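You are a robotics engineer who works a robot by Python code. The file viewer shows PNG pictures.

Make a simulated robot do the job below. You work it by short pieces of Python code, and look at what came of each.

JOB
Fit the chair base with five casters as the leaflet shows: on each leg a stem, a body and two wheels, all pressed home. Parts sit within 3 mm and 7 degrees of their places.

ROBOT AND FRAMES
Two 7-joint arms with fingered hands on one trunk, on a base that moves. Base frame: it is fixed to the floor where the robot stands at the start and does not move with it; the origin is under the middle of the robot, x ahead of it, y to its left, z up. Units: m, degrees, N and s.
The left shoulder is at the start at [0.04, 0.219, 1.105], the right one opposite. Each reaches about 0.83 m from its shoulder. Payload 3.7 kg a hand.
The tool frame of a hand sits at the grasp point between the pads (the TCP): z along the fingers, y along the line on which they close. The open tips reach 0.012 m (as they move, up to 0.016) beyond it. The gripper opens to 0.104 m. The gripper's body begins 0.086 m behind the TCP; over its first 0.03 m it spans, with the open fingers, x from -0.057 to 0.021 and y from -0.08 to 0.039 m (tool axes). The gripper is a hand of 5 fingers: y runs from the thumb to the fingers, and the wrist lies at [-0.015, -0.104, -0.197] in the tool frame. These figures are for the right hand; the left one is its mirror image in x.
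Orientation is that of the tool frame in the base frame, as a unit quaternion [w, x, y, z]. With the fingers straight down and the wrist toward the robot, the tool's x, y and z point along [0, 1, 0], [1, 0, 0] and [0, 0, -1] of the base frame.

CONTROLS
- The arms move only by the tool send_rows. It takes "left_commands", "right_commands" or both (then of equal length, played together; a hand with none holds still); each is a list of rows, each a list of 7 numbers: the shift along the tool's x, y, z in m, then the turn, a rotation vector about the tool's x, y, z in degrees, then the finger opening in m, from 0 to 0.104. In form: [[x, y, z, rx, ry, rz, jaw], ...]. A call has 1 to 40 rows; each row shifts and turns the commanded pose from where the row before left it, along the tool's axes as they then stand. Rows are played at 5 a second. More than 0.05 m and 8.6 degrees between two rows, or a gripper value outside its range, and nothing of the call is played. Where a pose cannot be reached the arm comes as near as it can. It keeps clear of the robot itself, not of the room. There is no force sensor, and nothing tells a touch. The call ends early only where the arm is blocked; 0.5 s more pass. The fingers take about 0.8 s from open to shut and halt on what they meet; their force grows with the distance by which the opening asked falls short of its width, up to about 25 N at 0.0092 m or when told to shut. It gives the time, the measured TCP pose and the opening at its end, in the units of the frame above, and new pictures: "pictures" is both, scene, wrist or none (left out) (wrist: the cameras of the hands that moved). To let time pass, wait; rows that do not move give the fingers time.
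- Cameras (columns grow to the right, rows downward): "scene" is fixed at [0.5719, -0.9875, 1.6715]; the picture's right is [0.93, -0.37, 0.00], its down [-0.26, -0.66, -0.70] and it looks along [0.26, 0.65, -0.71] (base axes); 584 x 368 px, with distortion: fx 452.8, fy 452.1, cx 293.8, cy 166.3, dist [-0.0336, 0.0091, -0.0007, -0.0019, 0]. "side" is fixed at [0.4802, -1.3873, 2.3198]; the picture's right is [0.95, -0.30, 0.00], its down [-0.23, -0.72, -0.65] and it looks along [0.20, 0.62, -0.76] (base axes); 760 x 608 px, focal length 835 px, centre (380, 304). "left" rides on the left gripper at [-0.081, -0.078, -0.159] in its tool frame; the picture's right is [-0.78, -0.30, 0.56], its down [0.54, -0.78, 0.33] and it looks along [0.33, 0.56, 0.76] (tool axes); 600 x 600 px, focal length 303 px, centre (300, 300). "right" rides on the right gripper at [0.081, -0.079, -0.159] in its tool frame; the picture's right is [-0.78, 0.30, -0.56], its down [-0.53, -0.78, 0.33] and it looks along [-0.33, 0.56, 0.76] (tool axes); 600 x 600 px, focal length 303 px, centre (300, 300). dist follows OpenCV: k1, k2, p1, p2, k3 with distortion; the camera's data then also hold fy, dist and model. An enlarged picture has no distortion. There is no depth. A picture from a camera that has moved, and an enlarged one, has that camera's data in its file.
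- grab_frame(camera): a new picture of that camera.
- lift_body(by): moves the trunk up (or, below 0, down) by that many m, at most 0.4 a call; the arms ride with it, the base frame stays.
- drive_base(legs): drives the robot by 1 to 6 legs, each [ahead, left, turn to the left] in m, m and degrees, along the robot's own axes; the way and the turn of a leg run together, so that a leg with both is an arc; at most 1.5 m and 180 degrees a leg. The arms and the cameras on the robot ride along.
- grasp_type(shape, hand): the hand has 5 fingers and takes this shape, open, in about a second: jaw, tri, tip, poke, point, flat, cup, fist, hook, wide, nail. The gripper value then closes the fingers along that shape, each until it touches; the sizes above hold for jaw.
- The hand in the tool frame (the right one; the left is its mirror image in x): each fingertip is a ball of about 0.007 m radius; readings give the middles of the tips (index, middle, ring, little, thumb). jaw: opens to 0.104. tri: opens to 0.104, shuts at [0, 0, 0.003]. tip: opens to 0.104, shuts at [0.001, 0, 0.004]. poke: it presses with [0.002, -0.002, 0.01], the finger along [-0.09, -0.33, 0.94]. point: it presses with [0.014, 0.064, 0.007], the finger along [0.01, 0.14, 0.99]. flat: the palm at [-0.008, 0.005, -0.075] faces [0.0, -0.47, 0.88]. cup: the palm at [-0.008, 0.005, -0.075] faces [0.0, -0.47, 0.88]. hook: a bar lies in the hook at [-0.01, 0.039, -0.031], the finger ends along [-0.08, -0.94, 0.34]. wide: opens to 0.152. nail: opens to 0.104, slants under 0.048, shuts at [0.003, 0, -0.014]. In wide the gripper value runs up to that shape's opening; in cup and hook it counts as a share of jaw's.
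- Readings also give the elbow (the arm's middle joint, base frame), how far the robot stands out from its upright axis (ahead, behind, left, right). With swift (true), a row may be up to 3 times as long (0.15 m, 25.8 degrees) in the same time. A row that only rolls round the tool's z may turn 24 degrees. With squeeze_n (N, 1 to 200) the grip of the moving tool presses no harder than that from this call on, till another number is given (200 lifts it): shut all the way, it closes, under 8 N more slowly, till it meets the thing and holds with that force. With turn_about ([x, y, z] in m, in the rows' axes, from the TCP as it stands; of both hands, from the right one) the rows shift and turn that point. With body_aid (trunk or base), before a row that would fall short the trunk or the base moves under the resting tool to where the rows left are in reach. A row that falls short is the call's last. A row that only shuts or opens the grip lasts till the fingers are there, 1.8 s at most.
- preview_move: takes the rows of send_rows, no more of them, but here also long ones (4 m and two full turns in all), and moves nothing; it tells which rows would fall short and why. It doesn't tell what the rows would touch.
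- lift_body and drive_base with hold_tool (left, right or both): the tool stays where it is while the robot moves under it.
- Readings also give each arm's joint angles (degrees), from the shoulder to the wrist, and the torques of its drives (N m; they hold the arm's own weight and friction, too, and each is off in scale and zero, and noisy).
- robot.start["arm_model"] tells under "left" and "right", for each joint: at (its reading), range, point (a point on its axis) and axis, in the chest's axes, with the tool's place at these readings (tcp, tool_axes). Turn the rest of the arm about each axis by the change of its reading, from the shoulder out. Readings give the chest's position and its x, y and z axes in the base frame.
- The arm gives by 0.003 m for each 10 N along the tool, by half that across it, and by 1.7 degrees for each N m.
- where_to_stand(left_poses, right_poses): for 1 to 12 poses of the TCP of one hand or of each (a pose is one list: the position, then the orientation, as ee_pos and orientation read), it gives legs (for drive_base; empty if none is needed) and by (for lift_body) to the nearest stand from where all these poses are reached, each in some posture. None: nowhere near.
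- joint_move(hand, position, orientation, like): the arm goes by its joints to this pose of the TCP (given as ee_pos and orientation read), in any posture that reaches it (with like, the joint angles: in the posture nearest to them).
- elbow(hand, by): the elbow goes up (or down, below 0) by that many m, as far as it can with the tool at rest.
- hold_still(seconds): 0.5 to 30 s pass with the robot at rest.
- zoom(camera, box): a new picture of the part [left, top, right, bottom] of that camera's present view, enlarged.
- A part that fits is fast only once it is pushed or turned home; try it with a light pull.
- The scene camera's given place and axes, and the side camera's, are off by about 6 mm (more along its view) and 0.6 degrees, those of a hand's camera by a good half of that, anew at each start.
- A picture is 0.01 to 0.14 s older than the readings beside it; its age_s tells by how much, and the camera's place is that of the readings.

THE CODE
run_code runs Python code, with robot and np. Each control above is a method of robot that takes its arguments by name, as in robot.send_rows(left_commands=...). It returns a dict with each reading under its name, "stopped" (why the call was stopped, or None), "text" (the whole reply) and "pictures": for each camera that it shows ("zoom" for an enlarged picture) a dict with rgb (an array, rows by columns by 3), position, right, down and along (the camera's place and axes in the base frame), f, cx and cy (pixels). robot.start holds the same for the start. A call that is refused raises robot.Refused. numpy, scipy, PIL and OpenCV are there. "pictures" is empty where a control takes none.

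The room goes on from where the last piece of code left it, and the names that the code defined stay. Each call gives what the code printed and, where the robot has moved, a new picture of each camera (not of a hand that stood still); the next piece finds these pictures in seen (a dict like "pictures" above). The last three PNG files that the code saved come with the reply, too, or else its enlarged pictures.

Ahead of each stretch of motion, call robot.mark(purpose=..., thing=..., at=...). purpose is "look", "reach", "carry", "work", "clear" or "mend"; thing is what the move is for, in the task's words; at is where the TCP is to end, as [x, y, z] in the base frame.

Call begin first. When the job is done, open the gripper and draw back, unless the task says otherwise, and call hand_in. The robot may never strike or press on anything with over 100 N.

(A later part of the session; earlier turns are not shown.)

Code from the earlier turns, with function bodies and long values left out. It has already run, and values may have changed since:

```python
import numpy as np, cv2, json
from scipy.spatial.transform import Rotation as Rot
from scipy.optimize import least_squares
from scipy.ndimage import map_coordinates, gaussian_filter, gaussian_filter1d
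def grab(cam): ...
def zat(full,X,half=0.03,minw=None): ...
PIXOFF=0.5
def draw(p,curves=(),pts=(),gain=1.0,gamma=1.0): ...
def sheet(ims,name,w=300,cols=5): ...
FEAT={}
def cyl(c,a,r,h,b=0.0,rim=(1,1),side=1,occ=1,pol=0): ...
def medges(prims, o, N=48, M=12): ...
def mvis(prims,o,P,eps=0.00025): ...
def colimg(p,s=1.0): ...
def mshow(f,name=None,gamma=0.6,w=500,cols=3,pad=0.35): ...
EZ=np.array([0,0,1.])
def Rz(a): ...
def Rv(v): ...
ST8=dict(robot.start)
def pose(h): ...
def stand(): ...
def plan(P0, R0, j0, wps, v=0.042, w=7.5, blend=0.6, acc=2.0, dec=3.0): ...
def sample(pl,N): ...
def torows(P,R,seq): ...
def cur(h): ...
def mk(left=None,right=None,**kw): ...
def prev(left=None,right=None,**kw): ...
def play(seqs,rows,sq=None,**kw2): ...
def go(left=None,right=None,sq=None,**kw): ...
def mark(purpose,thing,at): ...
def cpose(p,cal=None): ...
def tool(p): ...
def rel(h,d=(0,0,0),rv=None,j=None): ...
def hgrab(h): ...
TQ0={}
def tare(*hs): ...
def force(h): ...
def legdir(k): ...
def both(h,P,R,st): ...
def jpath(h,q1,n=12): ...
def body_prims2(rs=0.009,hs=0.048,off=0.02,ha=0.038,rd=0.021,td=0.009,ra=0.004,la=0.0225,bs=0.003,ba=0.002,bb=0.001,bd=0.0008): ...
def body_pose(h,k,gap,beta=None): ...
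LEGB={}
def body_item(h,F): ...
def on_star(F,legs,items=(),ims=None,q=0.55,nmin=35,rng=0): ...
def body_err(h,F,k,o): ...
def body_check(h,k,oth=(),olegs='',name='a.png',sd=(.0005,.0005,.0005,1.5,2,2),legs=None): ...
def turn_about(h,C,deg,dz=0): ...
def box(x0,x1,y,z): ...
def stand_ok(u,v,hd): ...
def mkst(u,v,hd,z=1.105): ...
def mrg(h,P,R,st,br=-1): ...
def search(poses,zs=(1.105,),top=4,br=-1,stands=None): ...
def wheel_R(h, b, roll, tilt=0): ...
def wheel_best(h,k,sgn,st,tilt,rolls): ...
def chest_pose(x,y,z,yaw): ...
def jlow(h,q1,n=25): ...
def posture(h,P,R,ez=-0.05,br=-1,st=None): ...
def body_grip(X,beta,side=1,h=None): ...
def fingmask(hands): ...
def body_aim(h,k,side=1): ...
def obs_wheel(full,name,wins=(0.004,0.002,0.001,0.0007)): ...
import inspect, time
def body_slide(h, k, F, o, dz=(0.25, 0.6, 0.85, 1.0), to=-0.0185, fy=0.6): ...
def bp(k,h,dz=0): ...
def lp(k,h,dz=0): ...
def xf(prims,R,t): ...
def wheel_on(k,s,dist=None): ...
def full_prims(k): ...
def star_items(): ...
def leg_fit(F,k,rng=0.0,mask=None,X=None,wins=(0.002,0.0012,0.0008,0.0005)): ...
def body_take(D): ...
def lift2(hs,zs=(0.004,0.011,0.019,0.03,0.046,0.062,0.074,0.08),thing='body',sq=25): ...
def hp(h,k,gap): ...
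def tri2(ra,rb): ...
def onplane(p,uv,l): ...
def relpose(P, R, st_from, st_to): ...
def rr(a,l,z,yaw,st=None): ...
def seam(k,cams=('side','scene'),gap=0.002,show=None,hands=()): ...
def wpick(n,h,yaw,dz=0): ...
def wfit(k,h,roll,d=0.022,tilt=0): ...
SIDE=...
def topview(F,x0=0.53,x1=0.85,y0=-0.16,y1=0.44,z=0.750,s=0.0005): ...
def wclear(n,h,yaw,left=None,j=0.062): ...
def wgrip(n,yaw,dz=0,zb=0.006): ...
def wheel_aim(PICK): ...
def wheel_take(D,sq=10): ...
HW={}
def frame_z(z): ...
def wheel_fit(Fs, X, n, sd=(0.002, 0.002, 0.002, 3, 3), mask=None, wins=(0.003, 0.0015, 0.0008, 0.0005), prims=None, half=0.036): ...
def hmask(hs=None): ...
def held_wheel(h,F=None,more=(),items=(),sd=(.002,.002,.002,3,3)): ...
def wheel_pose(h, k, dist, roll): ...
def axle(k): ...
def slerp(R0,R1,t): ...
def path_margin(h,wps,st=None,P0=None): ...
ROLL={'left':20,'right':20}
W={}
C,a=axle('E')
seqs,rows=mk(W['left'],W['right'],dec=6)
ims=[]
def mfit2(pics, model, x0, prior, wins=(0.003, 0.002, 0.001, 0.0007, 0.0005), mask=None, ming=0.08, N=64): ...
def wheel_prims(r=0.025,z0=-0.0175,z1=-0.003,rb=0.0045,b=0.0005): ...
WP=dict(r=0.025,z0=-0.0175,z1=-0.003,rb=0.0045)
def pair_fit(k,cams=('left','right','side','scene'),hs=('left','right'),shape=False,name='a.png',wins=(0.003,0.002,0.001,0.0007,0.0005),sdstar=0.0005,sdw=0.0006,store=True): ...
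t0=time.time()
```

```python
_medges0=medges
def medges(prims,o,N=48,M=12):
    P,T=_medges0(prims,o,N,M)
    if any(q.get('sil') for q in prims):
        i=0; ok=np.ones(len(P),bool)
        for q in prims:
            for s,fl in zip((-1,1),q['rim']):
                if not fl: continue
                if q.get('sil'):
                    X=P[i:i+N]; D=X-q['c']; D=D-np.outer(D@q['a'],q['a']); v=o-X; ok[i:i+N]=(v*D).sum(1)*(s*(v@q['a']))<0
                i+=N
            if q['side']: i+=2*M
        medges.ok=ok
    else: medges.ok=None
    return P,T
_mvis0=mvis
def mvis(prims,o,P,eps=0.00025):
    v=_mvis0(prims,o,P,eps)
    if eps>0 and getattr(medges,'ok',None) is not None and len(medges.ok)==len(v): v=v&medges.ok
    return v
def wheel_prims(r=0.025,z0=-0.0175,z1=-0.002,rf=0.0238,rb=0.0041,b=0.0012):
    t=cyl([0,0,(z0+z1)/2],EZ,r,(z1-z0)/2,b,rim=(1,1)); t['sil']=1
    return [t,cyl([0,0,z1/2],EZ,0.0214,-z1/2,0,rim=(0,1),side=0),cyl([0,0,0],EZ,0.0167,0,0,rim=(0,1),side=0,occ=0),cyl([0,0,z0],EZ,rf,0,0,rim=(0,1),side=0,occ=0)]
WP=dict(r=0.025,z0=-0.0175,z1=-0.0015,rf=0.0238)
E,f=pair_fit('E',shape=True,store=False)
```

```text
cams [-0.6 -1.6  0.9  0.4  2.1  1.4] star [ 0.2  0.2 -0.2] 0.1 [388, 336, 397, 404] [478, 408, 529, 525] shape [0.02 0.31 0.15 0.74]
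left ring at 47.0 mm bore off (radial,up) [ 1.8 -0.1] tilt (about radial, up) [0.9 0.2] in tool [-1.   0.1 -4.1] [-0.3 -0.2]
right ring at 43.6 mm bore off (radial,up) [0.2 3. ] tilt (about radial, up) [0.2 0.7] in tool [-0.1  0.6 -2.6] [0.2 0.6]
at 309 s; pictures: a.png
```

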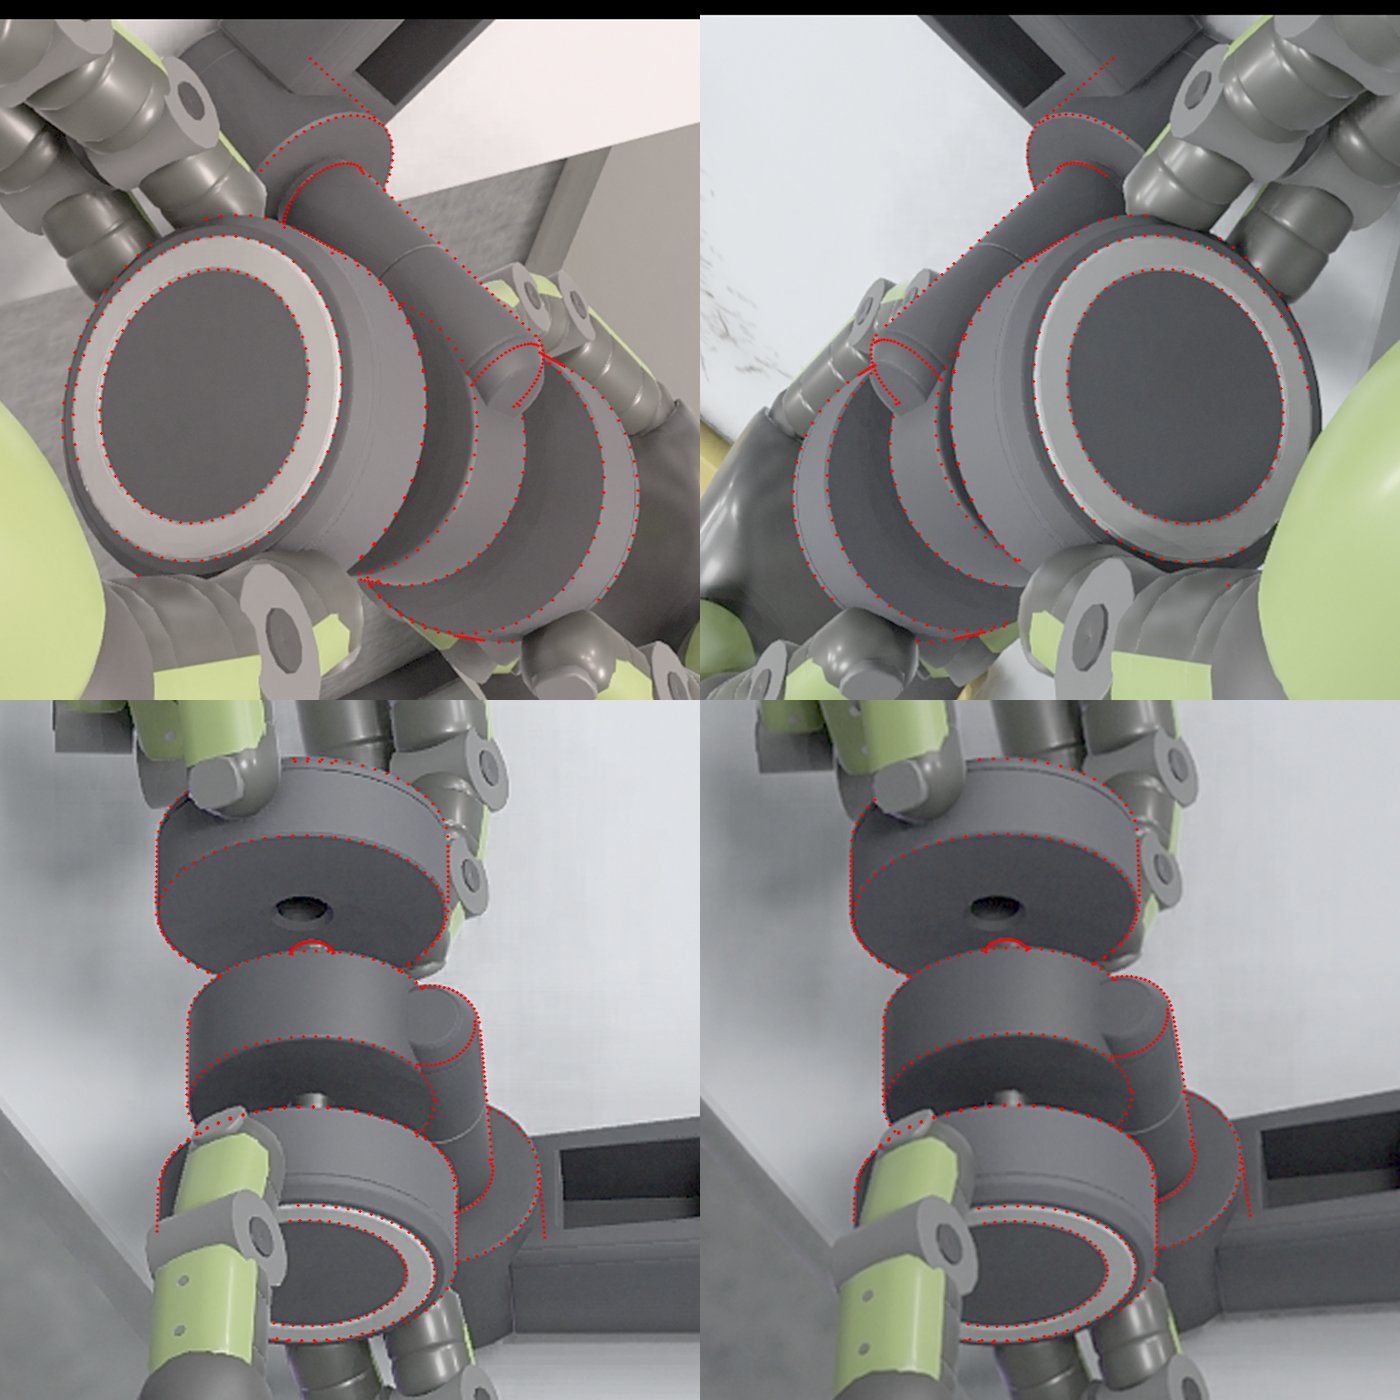

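```python
WP=dict(r=0.025,z0=-0.0172,z1=-0.00135,rf=0.0245)
E2,f=pair_fit('E',cams=('left','right'),store=False,name=None)
E,f=pair_fit('E',name=None)
def wheel_step(E,to,fr=(0.3,0.7,1.0),lat=1.0,rot=1.0,sq=None,latfast=2.5):
    # move each wheel to ring distance `to`, taking out its side offset and tilt on the way
    seqs={}
    for h,e in E.items():
        P,R=cur(h); tt=to[h] if isinstance(to,dict) else to; X=e['X']+(P-pose(h)[0])*0; out=[]
        for t in fr:
            u=min(1,t*latfast); Q=Rv(e['rv']*rot*u); r0=pose(h)[0]-e['X']
            out.append((P+(Q@r0-r0)-e['e']*lat*u+e['n']*(tt-e['dist'])*t,Q@R,0))
        seqs[h]=out
    r=play(seqs,{h:torows(*cur(h),seqs[h]) for h in seqs},sq=sq)
    for h,e in E.items():
        if h in TQ0:
            F=force(h); n=e['n']; print(h,'push %.1f N, side (radial,up)'%(-F@n),np.array([F@np.cross(n*SIDE_S(h,e),EZ),F[2]]).round(1))
    return r
SIDE_S=lambda h,e:e.get('s',1)
for h in E: E[h]['s']=SIDE['E'][h]
tare('left','right')
wheel_step(E,0.041); E,f=pair_fit('E',wins=(0.002,0.001,0.0007,0.0005))
```

```text
cams [-0.6 -2.   0.8  0.4  1.9  1.3] star [ 0.1  0.  -0.2] 0.3 [399, 336] [478, 409] 
left ring at 46.9 mm bore off (radial,up) [ 1.6 -0.1] tilt (about radial, up) [0.7 0.3] in tool [-1.   0.1 -4.2] [-0.2 -0.1]
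right ring at 43.7 mm bore off (radial,up) [0.2 2.9] tilt (about radial, up) [0.1 0.9] in tool [-0.1  0.5 -2.7] [0.2 0.4]
cams [-0.6 -1.7  0.9  0.4  2.2  1.4] star [ 0.1  0.1 -0.1] 0.2 [391, 340, 396, 399] [478, 410, 529, 525] 
left ring at 47.1 mm bore off (radial,up) [ 1.7 -0.1] tilt (about radial, up) [0.9 0.2] in tool [-1.   0.1 -4.2] [-0.2 -0.2]
right ring at 43.6 mm bore off (radial,up) [0.3 3. ] tilt (about radial, up) [0.3 0.8] in tool [-0.1  0.6 -2.7] [0.2 0.6]
left at [ 0.643  -0.3882  0.8131] err mm [ 0.5  0.8 -1.7] deg [ 0.34  0.32 -0.04] gap 0.0379 t 309.6
right at [ 0.6225 -0.4632  0.8127] err mm [ 0.6  1.  -0.3] deg [ 0.19  0.05 -0.1 ] gap 0.0385 t 309.6
left push 1.7 N, side (radial,up) [-0.9 -0.6]
right push 0.5 N, side (radial,up) [-0.4  0. ]
cams [-1.3 -1.2  1.2  0.5  1.6  2.2] star [ 0.2  0.4 -0.1] 0.5 [360, 344, 392, 387] [444, 408, 508, 510] 
left ring at 40.3 mm bore off (radial,up) [-1.  -0.2] tilt (about radial, up) [-0.8 -0.3] in tool [-0.   0.3 -4.1] [0.5 0.2]
right ring at 42.2 mm bore off (radial,up) [-0.7 -0.4] tilt (about radial, up) [0.2 0.7] in tool [-0.2  0.7 -2.4] [0.2 0.4]
at 310 s; pictures: scene, right, left, side, a.png
```

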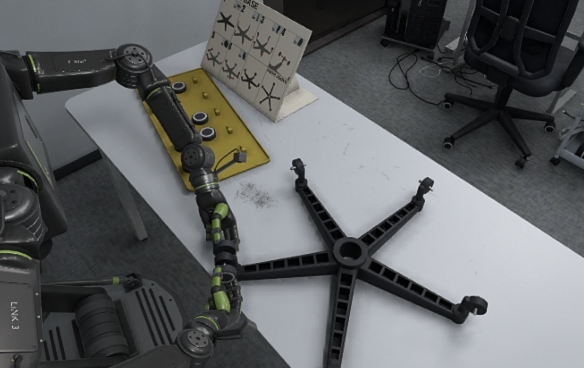

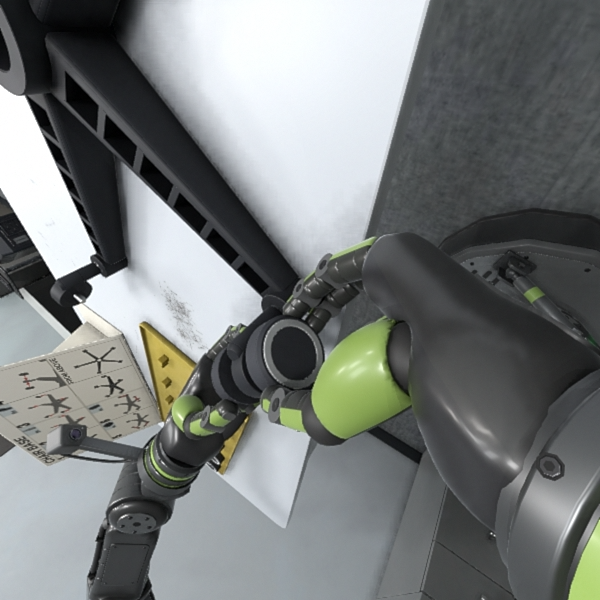

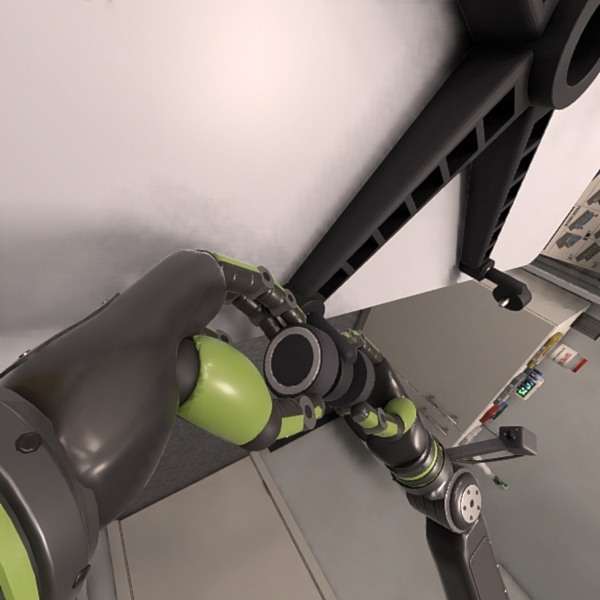

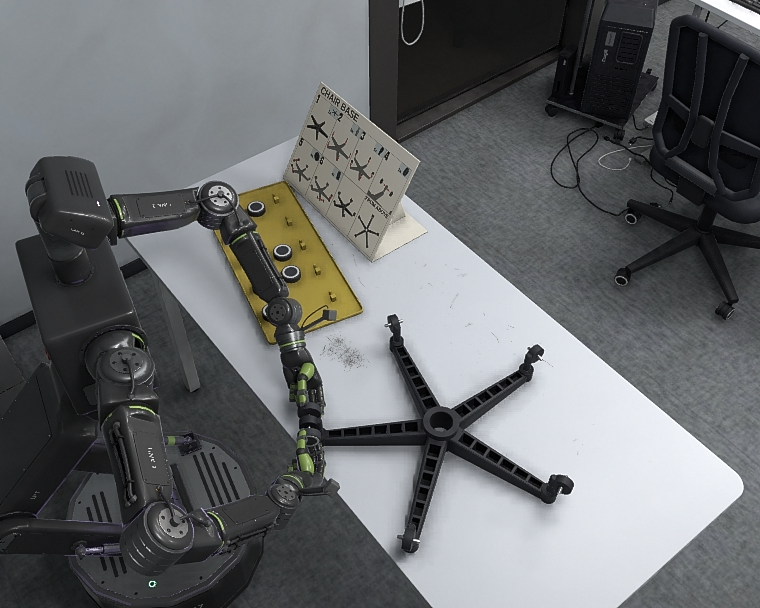

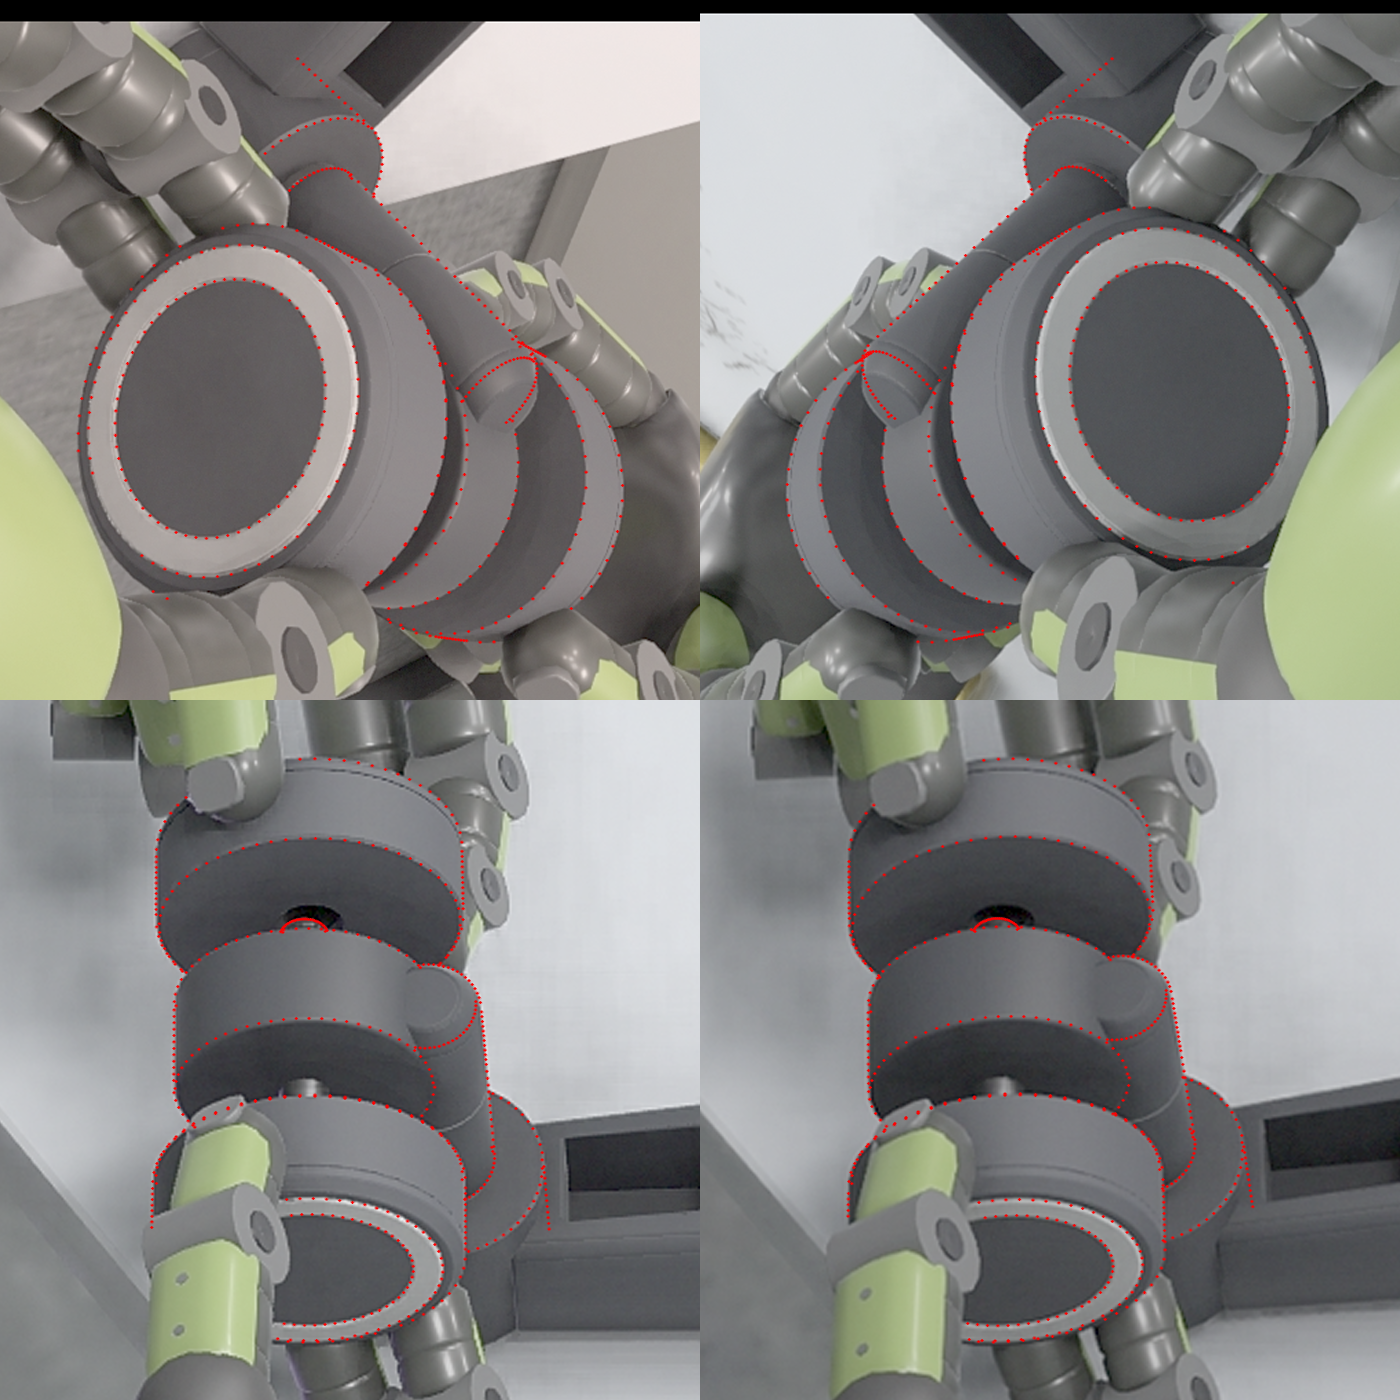

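```python
_pf=pair_fit
def pair_fit(k,**kw):
    E,f=_pf(k,**kw)
    for h in E: E[h]['s']=SIDE[k][h]
    return E,f
for h in E: E[h]['s']=SIDE['E'][h]
mark('work','wheels',wheel_pose('right','E',0.0265,20)[0]); tare('left','right')
wheel_step(E,0.033,fr=(0.15,0.45,0.8,1.0),lat=0.7,rot=0.6,latfast=4); E,f=pair_fit('E',wins=(0.002,0.001,0.0007,0.0005))
```

```text
left at [ 0.6399 -0.3949  0.8124] err mm [-0.2  1.1 -2.7] deg [0.32 0.14 0.14] gap 0.0379 t 310.9
right at [ 0.6248 -0.4543  0.8146] err mm [1.  0.9 1.3] deg [ 0.39  0.17 -0.01] gap 0.0385 t 310.9
left push -2.0 N, side (radial,up) [0.6 0.5]
right push -0.6 N, side (radial,up) [-0.1  0.8]
cams [-0.2 -1.2  1.4 -0.   2.3  1.6] star [ 0.3  0.2 -0.1] 0.5 [356, 314, 359, 366] [410, 368, 458, 457] 
left ring at 32.7 mm bore off (radial,up) [-0.  -0.3] tilt (about radial, up) [-0.5 -0.3] in tool [ 0.   0.3 -4.2] [0.5 0.3]
right ring at 32.8 mm bore off (radial,up) [-0.3 -0.3] tilt (about radial, up) [ 0.2 -0.1] in tool [-0.1  0.6 -2.6] [0.4 0.6]
at 311 s; pictures: scene, right, left, side, a.png
```

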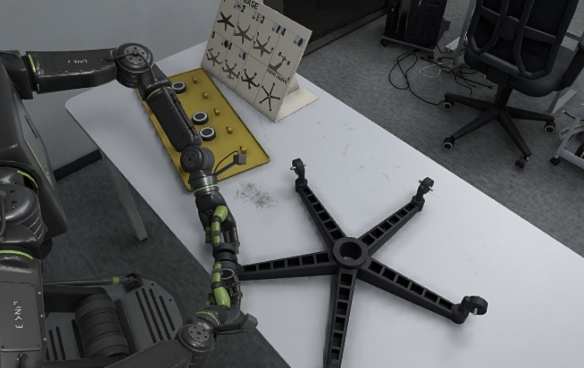

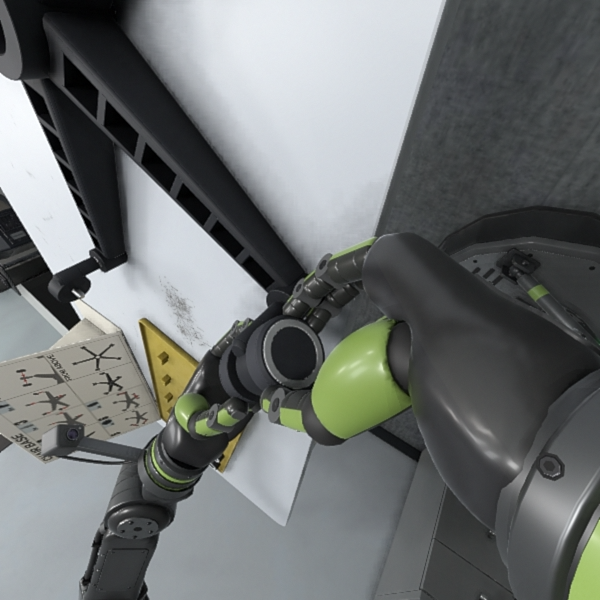

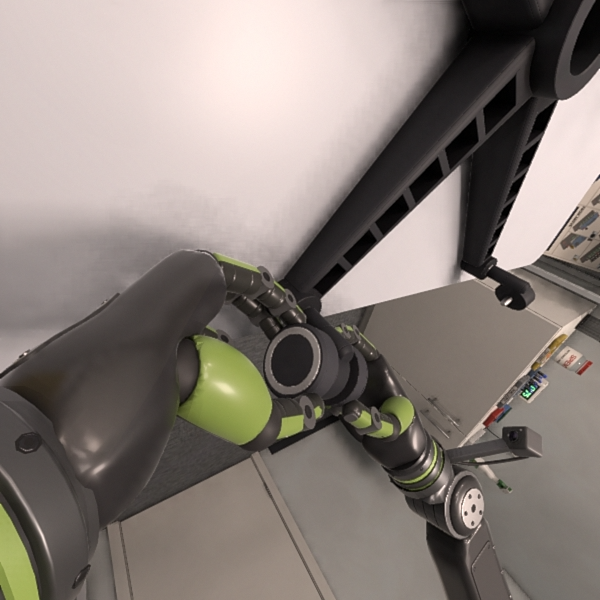

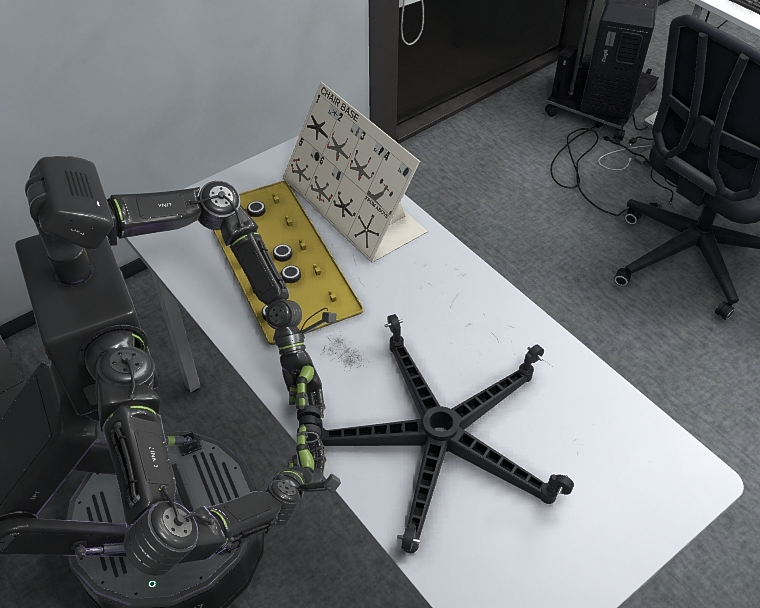

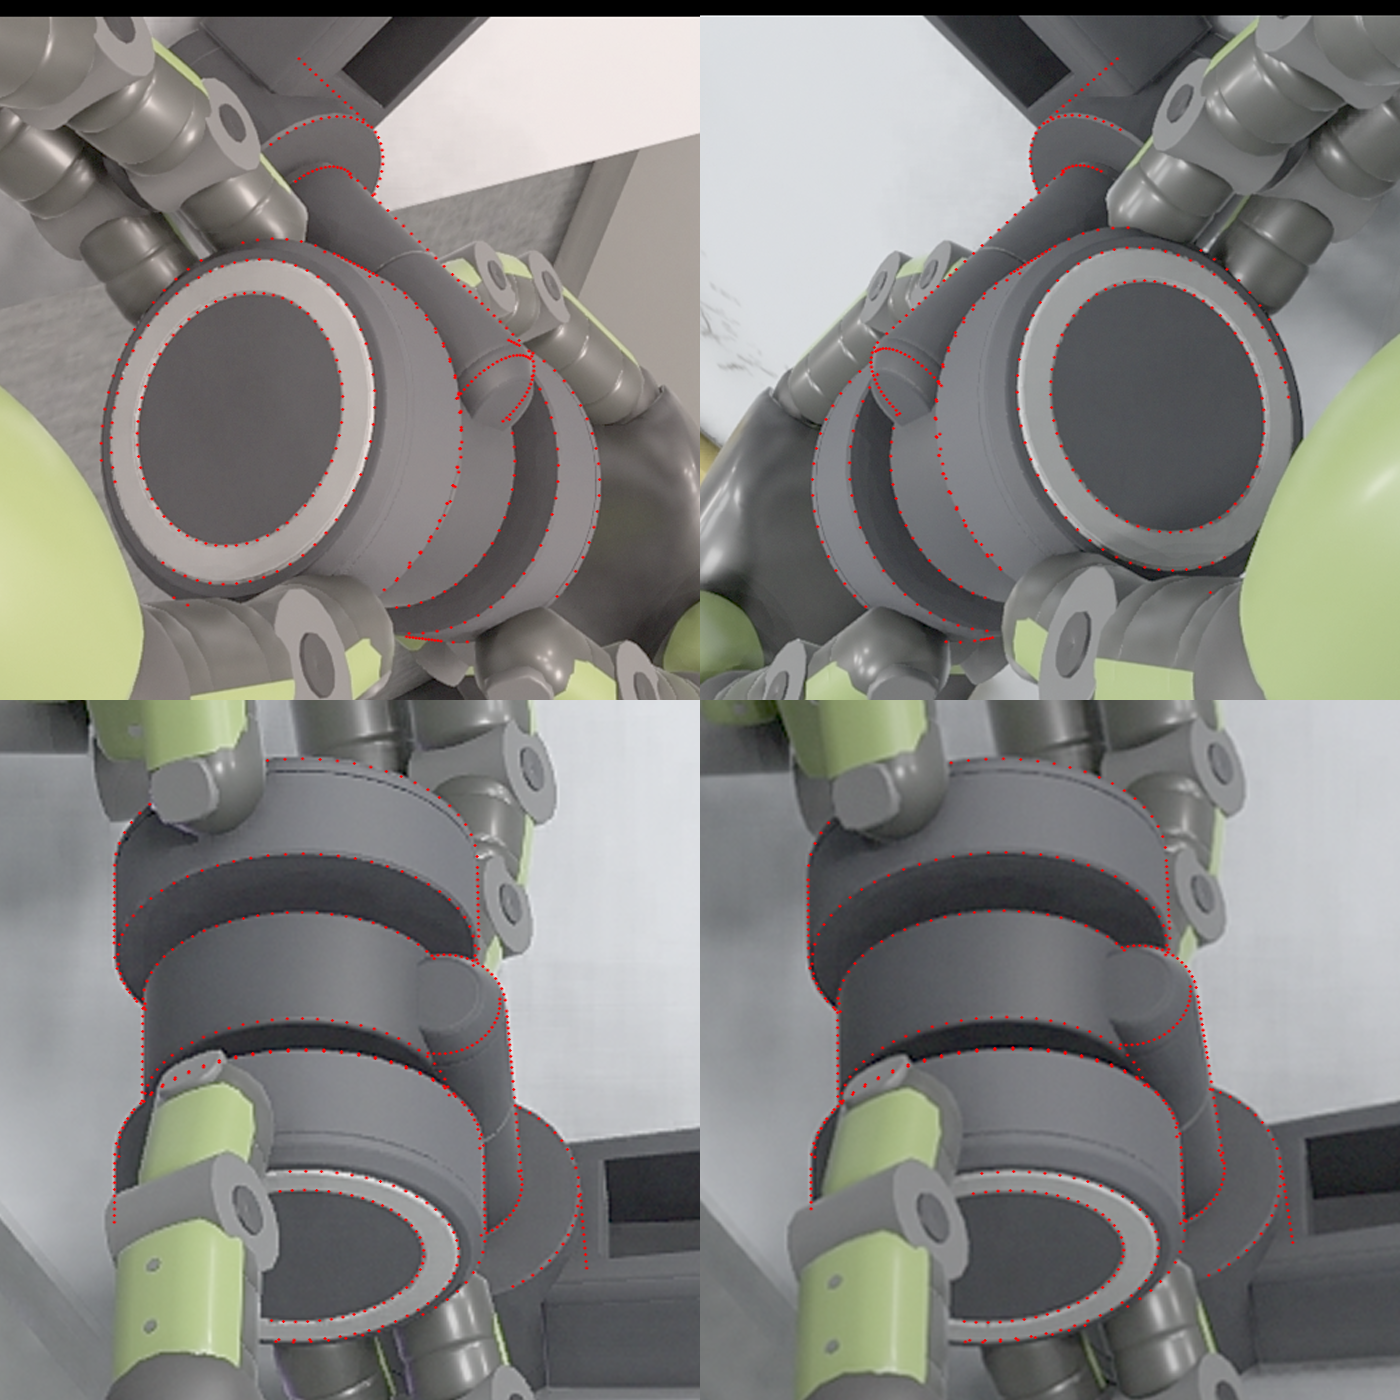

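```python
def push(E,ds,sq=None):
    # both wheels along the axle by the given offsets (positive = inward)
    seqs={h:[rel(h,-e['n']*(d[h] if isinstance(d,dict) else d),j=0) for d in ds] for h,e in E.items()}
    r=play(seqs,{h:torows(*cur(h),seqs[h]) for h in seqs},sq=sq)
    for h,e in E.items():
        F=force(h); n=e['n']; print(h,'push %.1f N, side (radial,up)'%(-F@n),np.array([F@np.cross(n*e['s'],EZ),F[2]]).round(1))
tare('left','right')
for ds in([0.002,0.0045],[0.0025],[0.003]):
    push(E,ds); E,f=pair_fit('E',wins=(0.002,0.001,0.0007,0.0005))
```

```text
left at [ 0.638  -0.3997  0.8132] err mm [-1.   0.7 -1.9] deg [ 0.35  0.14 -0.02] gap 0.0379 t 311.7
right at [ 0.6253 -0.4501  0.8135] err mm [0.4 0.7 0.2] deg [0.48 0.18 0.01] gap 0.0386 t 311.7
left push -0.6 N, side (radial,up) [0.2 1.1]
right push 1.2 N, side (radial,up) [-1.  -1.3]
cams [-0.3 -1.5  1.  -0.1  0.4  1. ] star [ 0.3  0.2 -0. ] 0.6 [317, 269, 252, 248] [379, 361, 440, 436] 
left ring at 27.7 mm bore off (radial,up) [-0.3  0.5] tilt (about radial, up) [-0.4  0.1] in tool [-0.4  0.3 -4.1] [0.3 0.3]
right ring at 30.9 mm bore off (radial,up) [-0.1 -1.3] tilt (about radial, up) [ 0.8 -1.3] in tool [-0.1  0.5 -2.8] [1.4 1.5]
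left at [ 0.6382 -0.4008  0.8129] err mm [-0.2  2.  -2.2] deg [0.3  0.06 0.22] gap 0.0379 t 312.2
right at [ 0.6259 -0.4493  0.8126] err mm [ 0.4 -0.9 -0.7] deg [ 0.42  0.17 -0.17] gap 0.0386 t 312.2
left push 4.1 N, side (radial,up) [-1.  -2.5]
right push 3.1 N, side (radial,up) [-1.1 -1.4]
cams [ 0.5 -0.9  1.3 -0.  -0.1  1.4] star [ 0.5  0.3 -0.1] 0.9 [297, 249, 254, 262] [372, 353, 437, 433] 
left ring at 27.3 mm bore off (radial,up) [-0.4  0.3] tilt (about radial, up) [-0.5  0.1] in tool [-0.4  0.2 -4.3] [0.5 0.4]
right ring at 29.7 mm bore off (radial,up) [-0.3 -1.5] tilt (about radial, up) [ 0.6 -0.2] in tool [ 0.1  0.4 -2.9] [0.7 1.1]
left at [ 0.6386 -0.4017  0.813 ] err mm [ 0.9  4.  -2.1] deg [0.45 0.13 0.33] gap 0.0383 t 312.6
right at [ 0.6259 -0.4473  0.8137] err mm [-0.3 -1.8  0.4] deg [ 0.32  0.12 -0.09] gap 0.0385 t 312.6
left push 8.8 N, side (radial,up) [-2.3 -2.8]
right push 6.9 N, side (radial,up) [-2.1 -1.6]
cams [-0.6 -0.   1.9  0.8  2.   1.9] star [ 0.6  0.3 -0.1] 0.4 [305, 292, 335, 337] [366, 336, 413, 403] 
left ring at 26.5 mm bore off (radial,up) [-0.1  0.1] tilt (about radial, up) [-0.  -0.3] in tool [-0.5  0.1 -4.5] [0.2 0.1]
right ring at 26.5 mm bore off (radial,up) [-0.2  0.1] tilt (about radial, up) [ 0.7 -0.4] in tool [ 0.1  0.5 -3.1] [0.5 1.1]
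at 313 s; pictures: scene, right, left, side, a.png
```

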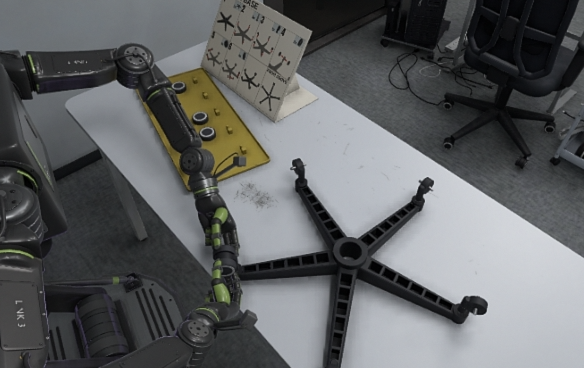

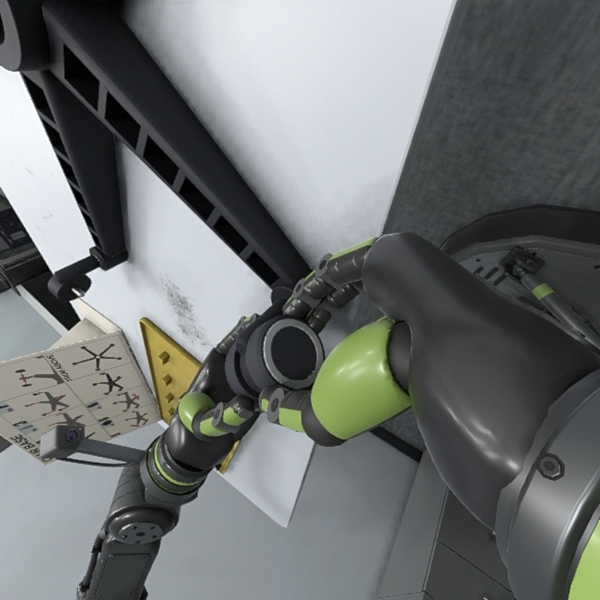

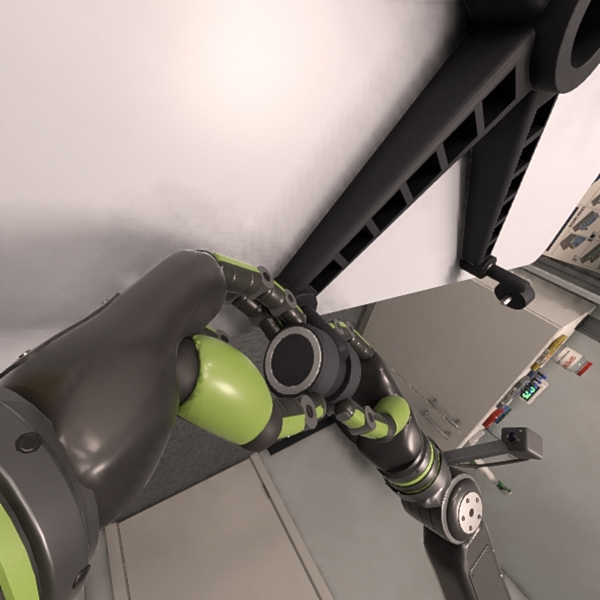

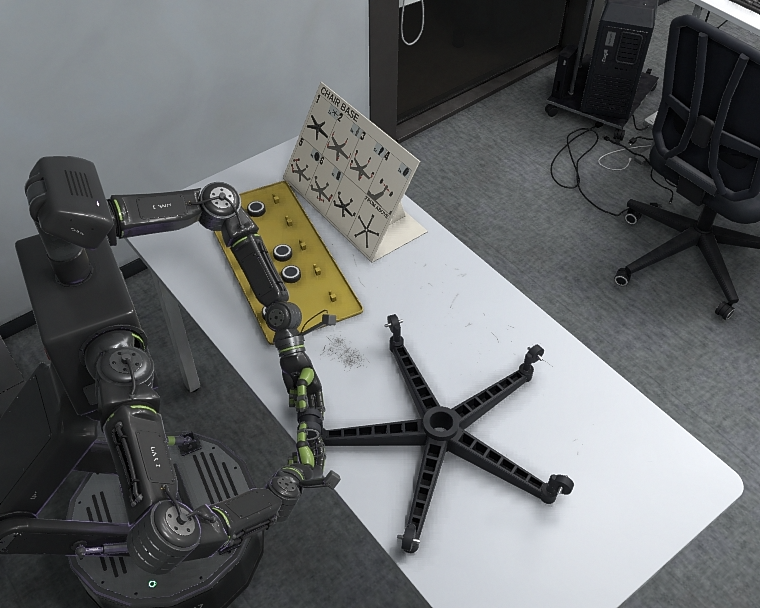

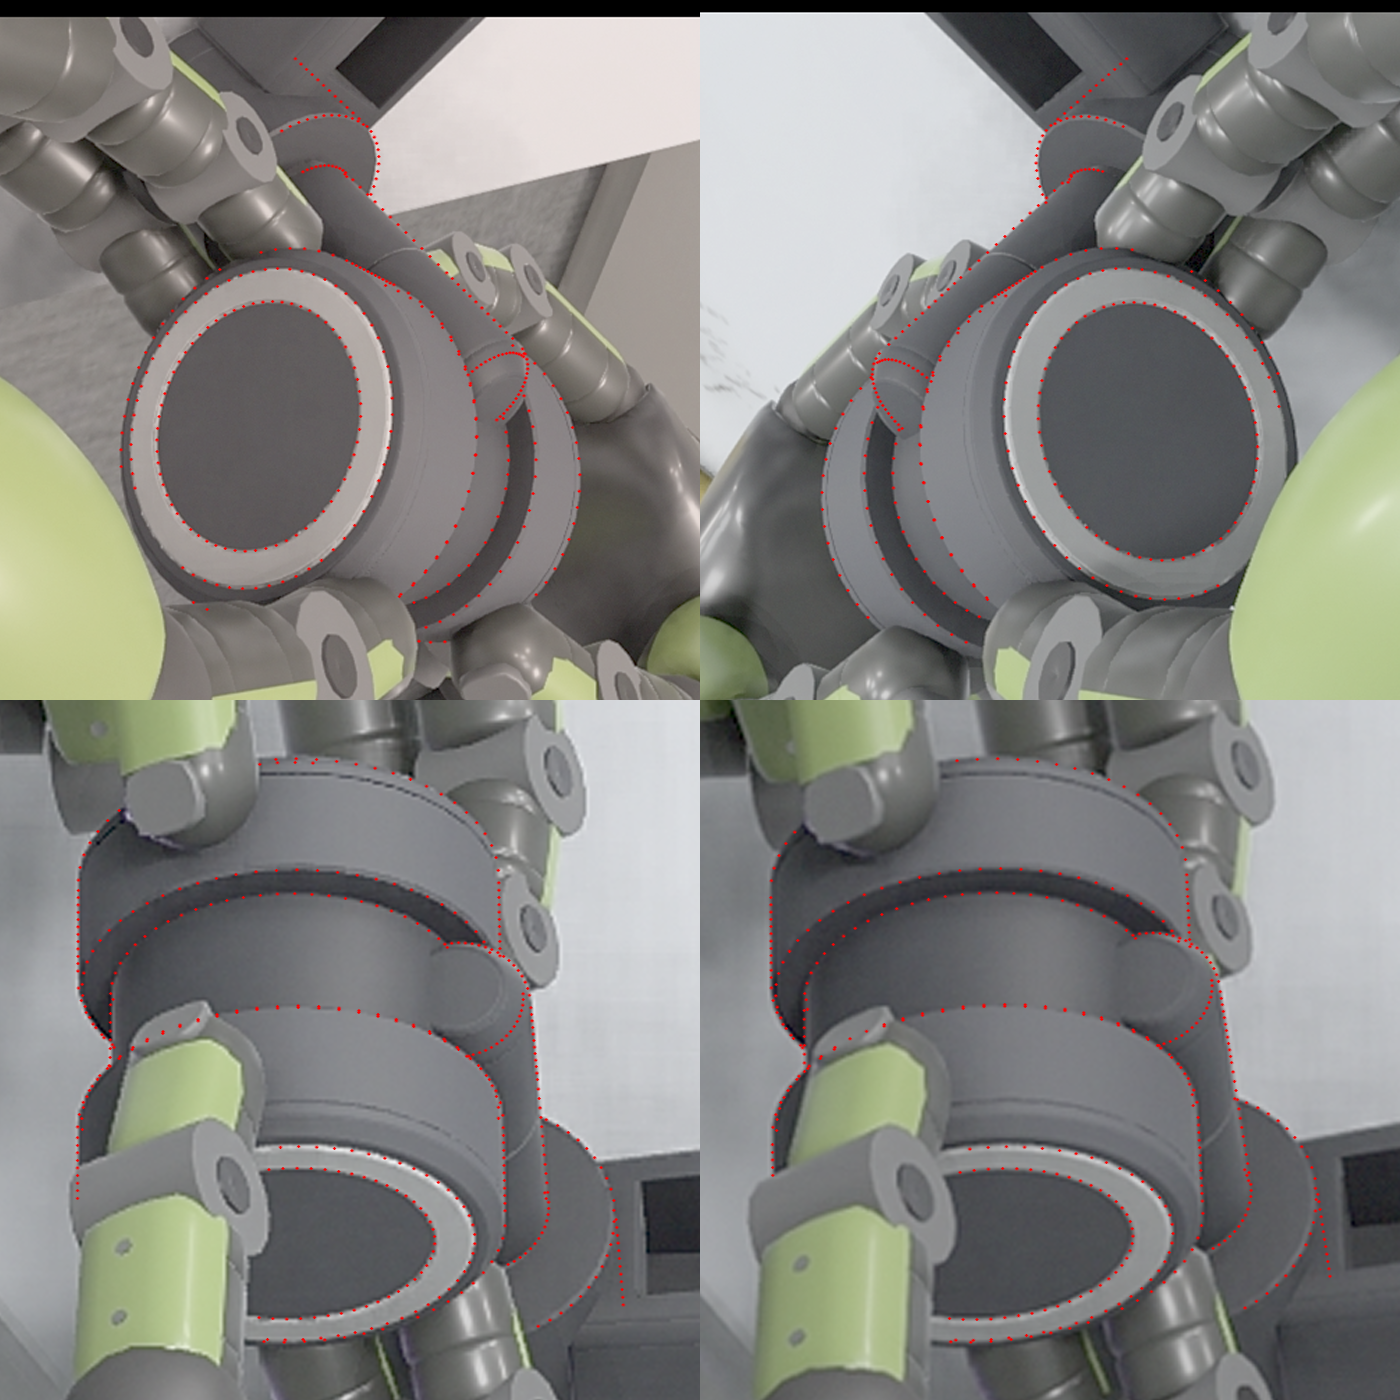

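```python
push(E,[0.002,0.0045,0.0045]); E1,f=pair_fit('E',wins=(0.002,0.001,0.0007,0.0005),name=None)
push(E,[-0.004,-0.008,-0.0105,-0.0105]); E1,f=pair_fit('E')
```

```text
left at [ 0.6392 -0.403   0.8121] err mm [ 2.7  7.  -3. ] deg [0.42 0.13 0.49] gap 0.0383 t 313.5
right at [ 0.6277 -0.4485  0.8128] err mm [ 0.4 -7.4 -0.5] deg [ 0.24  0.29 -0.44] gap 0.0386 t 313.5
left push 15.1 N, side (radial,up) [-3.7 -2.9]
right push 12.6 N, side (radial,up) [-2.4 -0.3]
cams [-0.7 -0.5  1.2 -0.4  1.   1.4] star [0.8 0.4 0. ] 0.3 [304, 242, 219, 234] [362, 342, 432, 423] 
left ring at 26.5 mm bore off (radial,up) [-0.3  0. ] tilt (about radial, up) [-0.2 -0.2] in tool [-0.2 -0.3 -5.3] [0.1 0.4]
right ring at 28.8 mm bore off (radial,up) [-0.2 -1.1] tilt (about radial, up) [ 0.3 -0.7] in tool [ 0.2  0.1 -3.7] [1.  1.1]
left at [ 0.6373 -0.4008  0.813 ] err mm [-1.8 -0.9 -2.1] deg [0.26 0.32 0.13] gap 0.0381 t 314.4
right at [ 0.6253 -0.4494  0.8131] err mm [ 0.6  1.9 -0.2] deg [0.48 0.18 0.01] gap 0.0384 t 314.4
left push -1.9 N, side (radial,up) [-0.7 -0.9]
right push -0.7 N, side (radial,up) [-1.9  0.7]
cams [-0.2 -1.7  1.2  0.6  1.   0.9] star [0.8 0.4 0. ] 0.6 [311, 246, 233, 241] [375, 344, 433, 431] 
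left ring at 26.3 mm bore off (radial,up) [-0.3  0.2] tilt (about radial, up) [-0.4 -0.1] in tool [-0.9 -0.4 -4.4] [0.4 0.3]
right ring at 28.9 mm bore off (radial,up) [-0.2 -1. ] tilt (about radial, up) [ 0.6 -0.9] in tool [ 0.2  0.4 -2.7] [0.8 1.1]
at 314 s; pictures: scene, side, a.png
```

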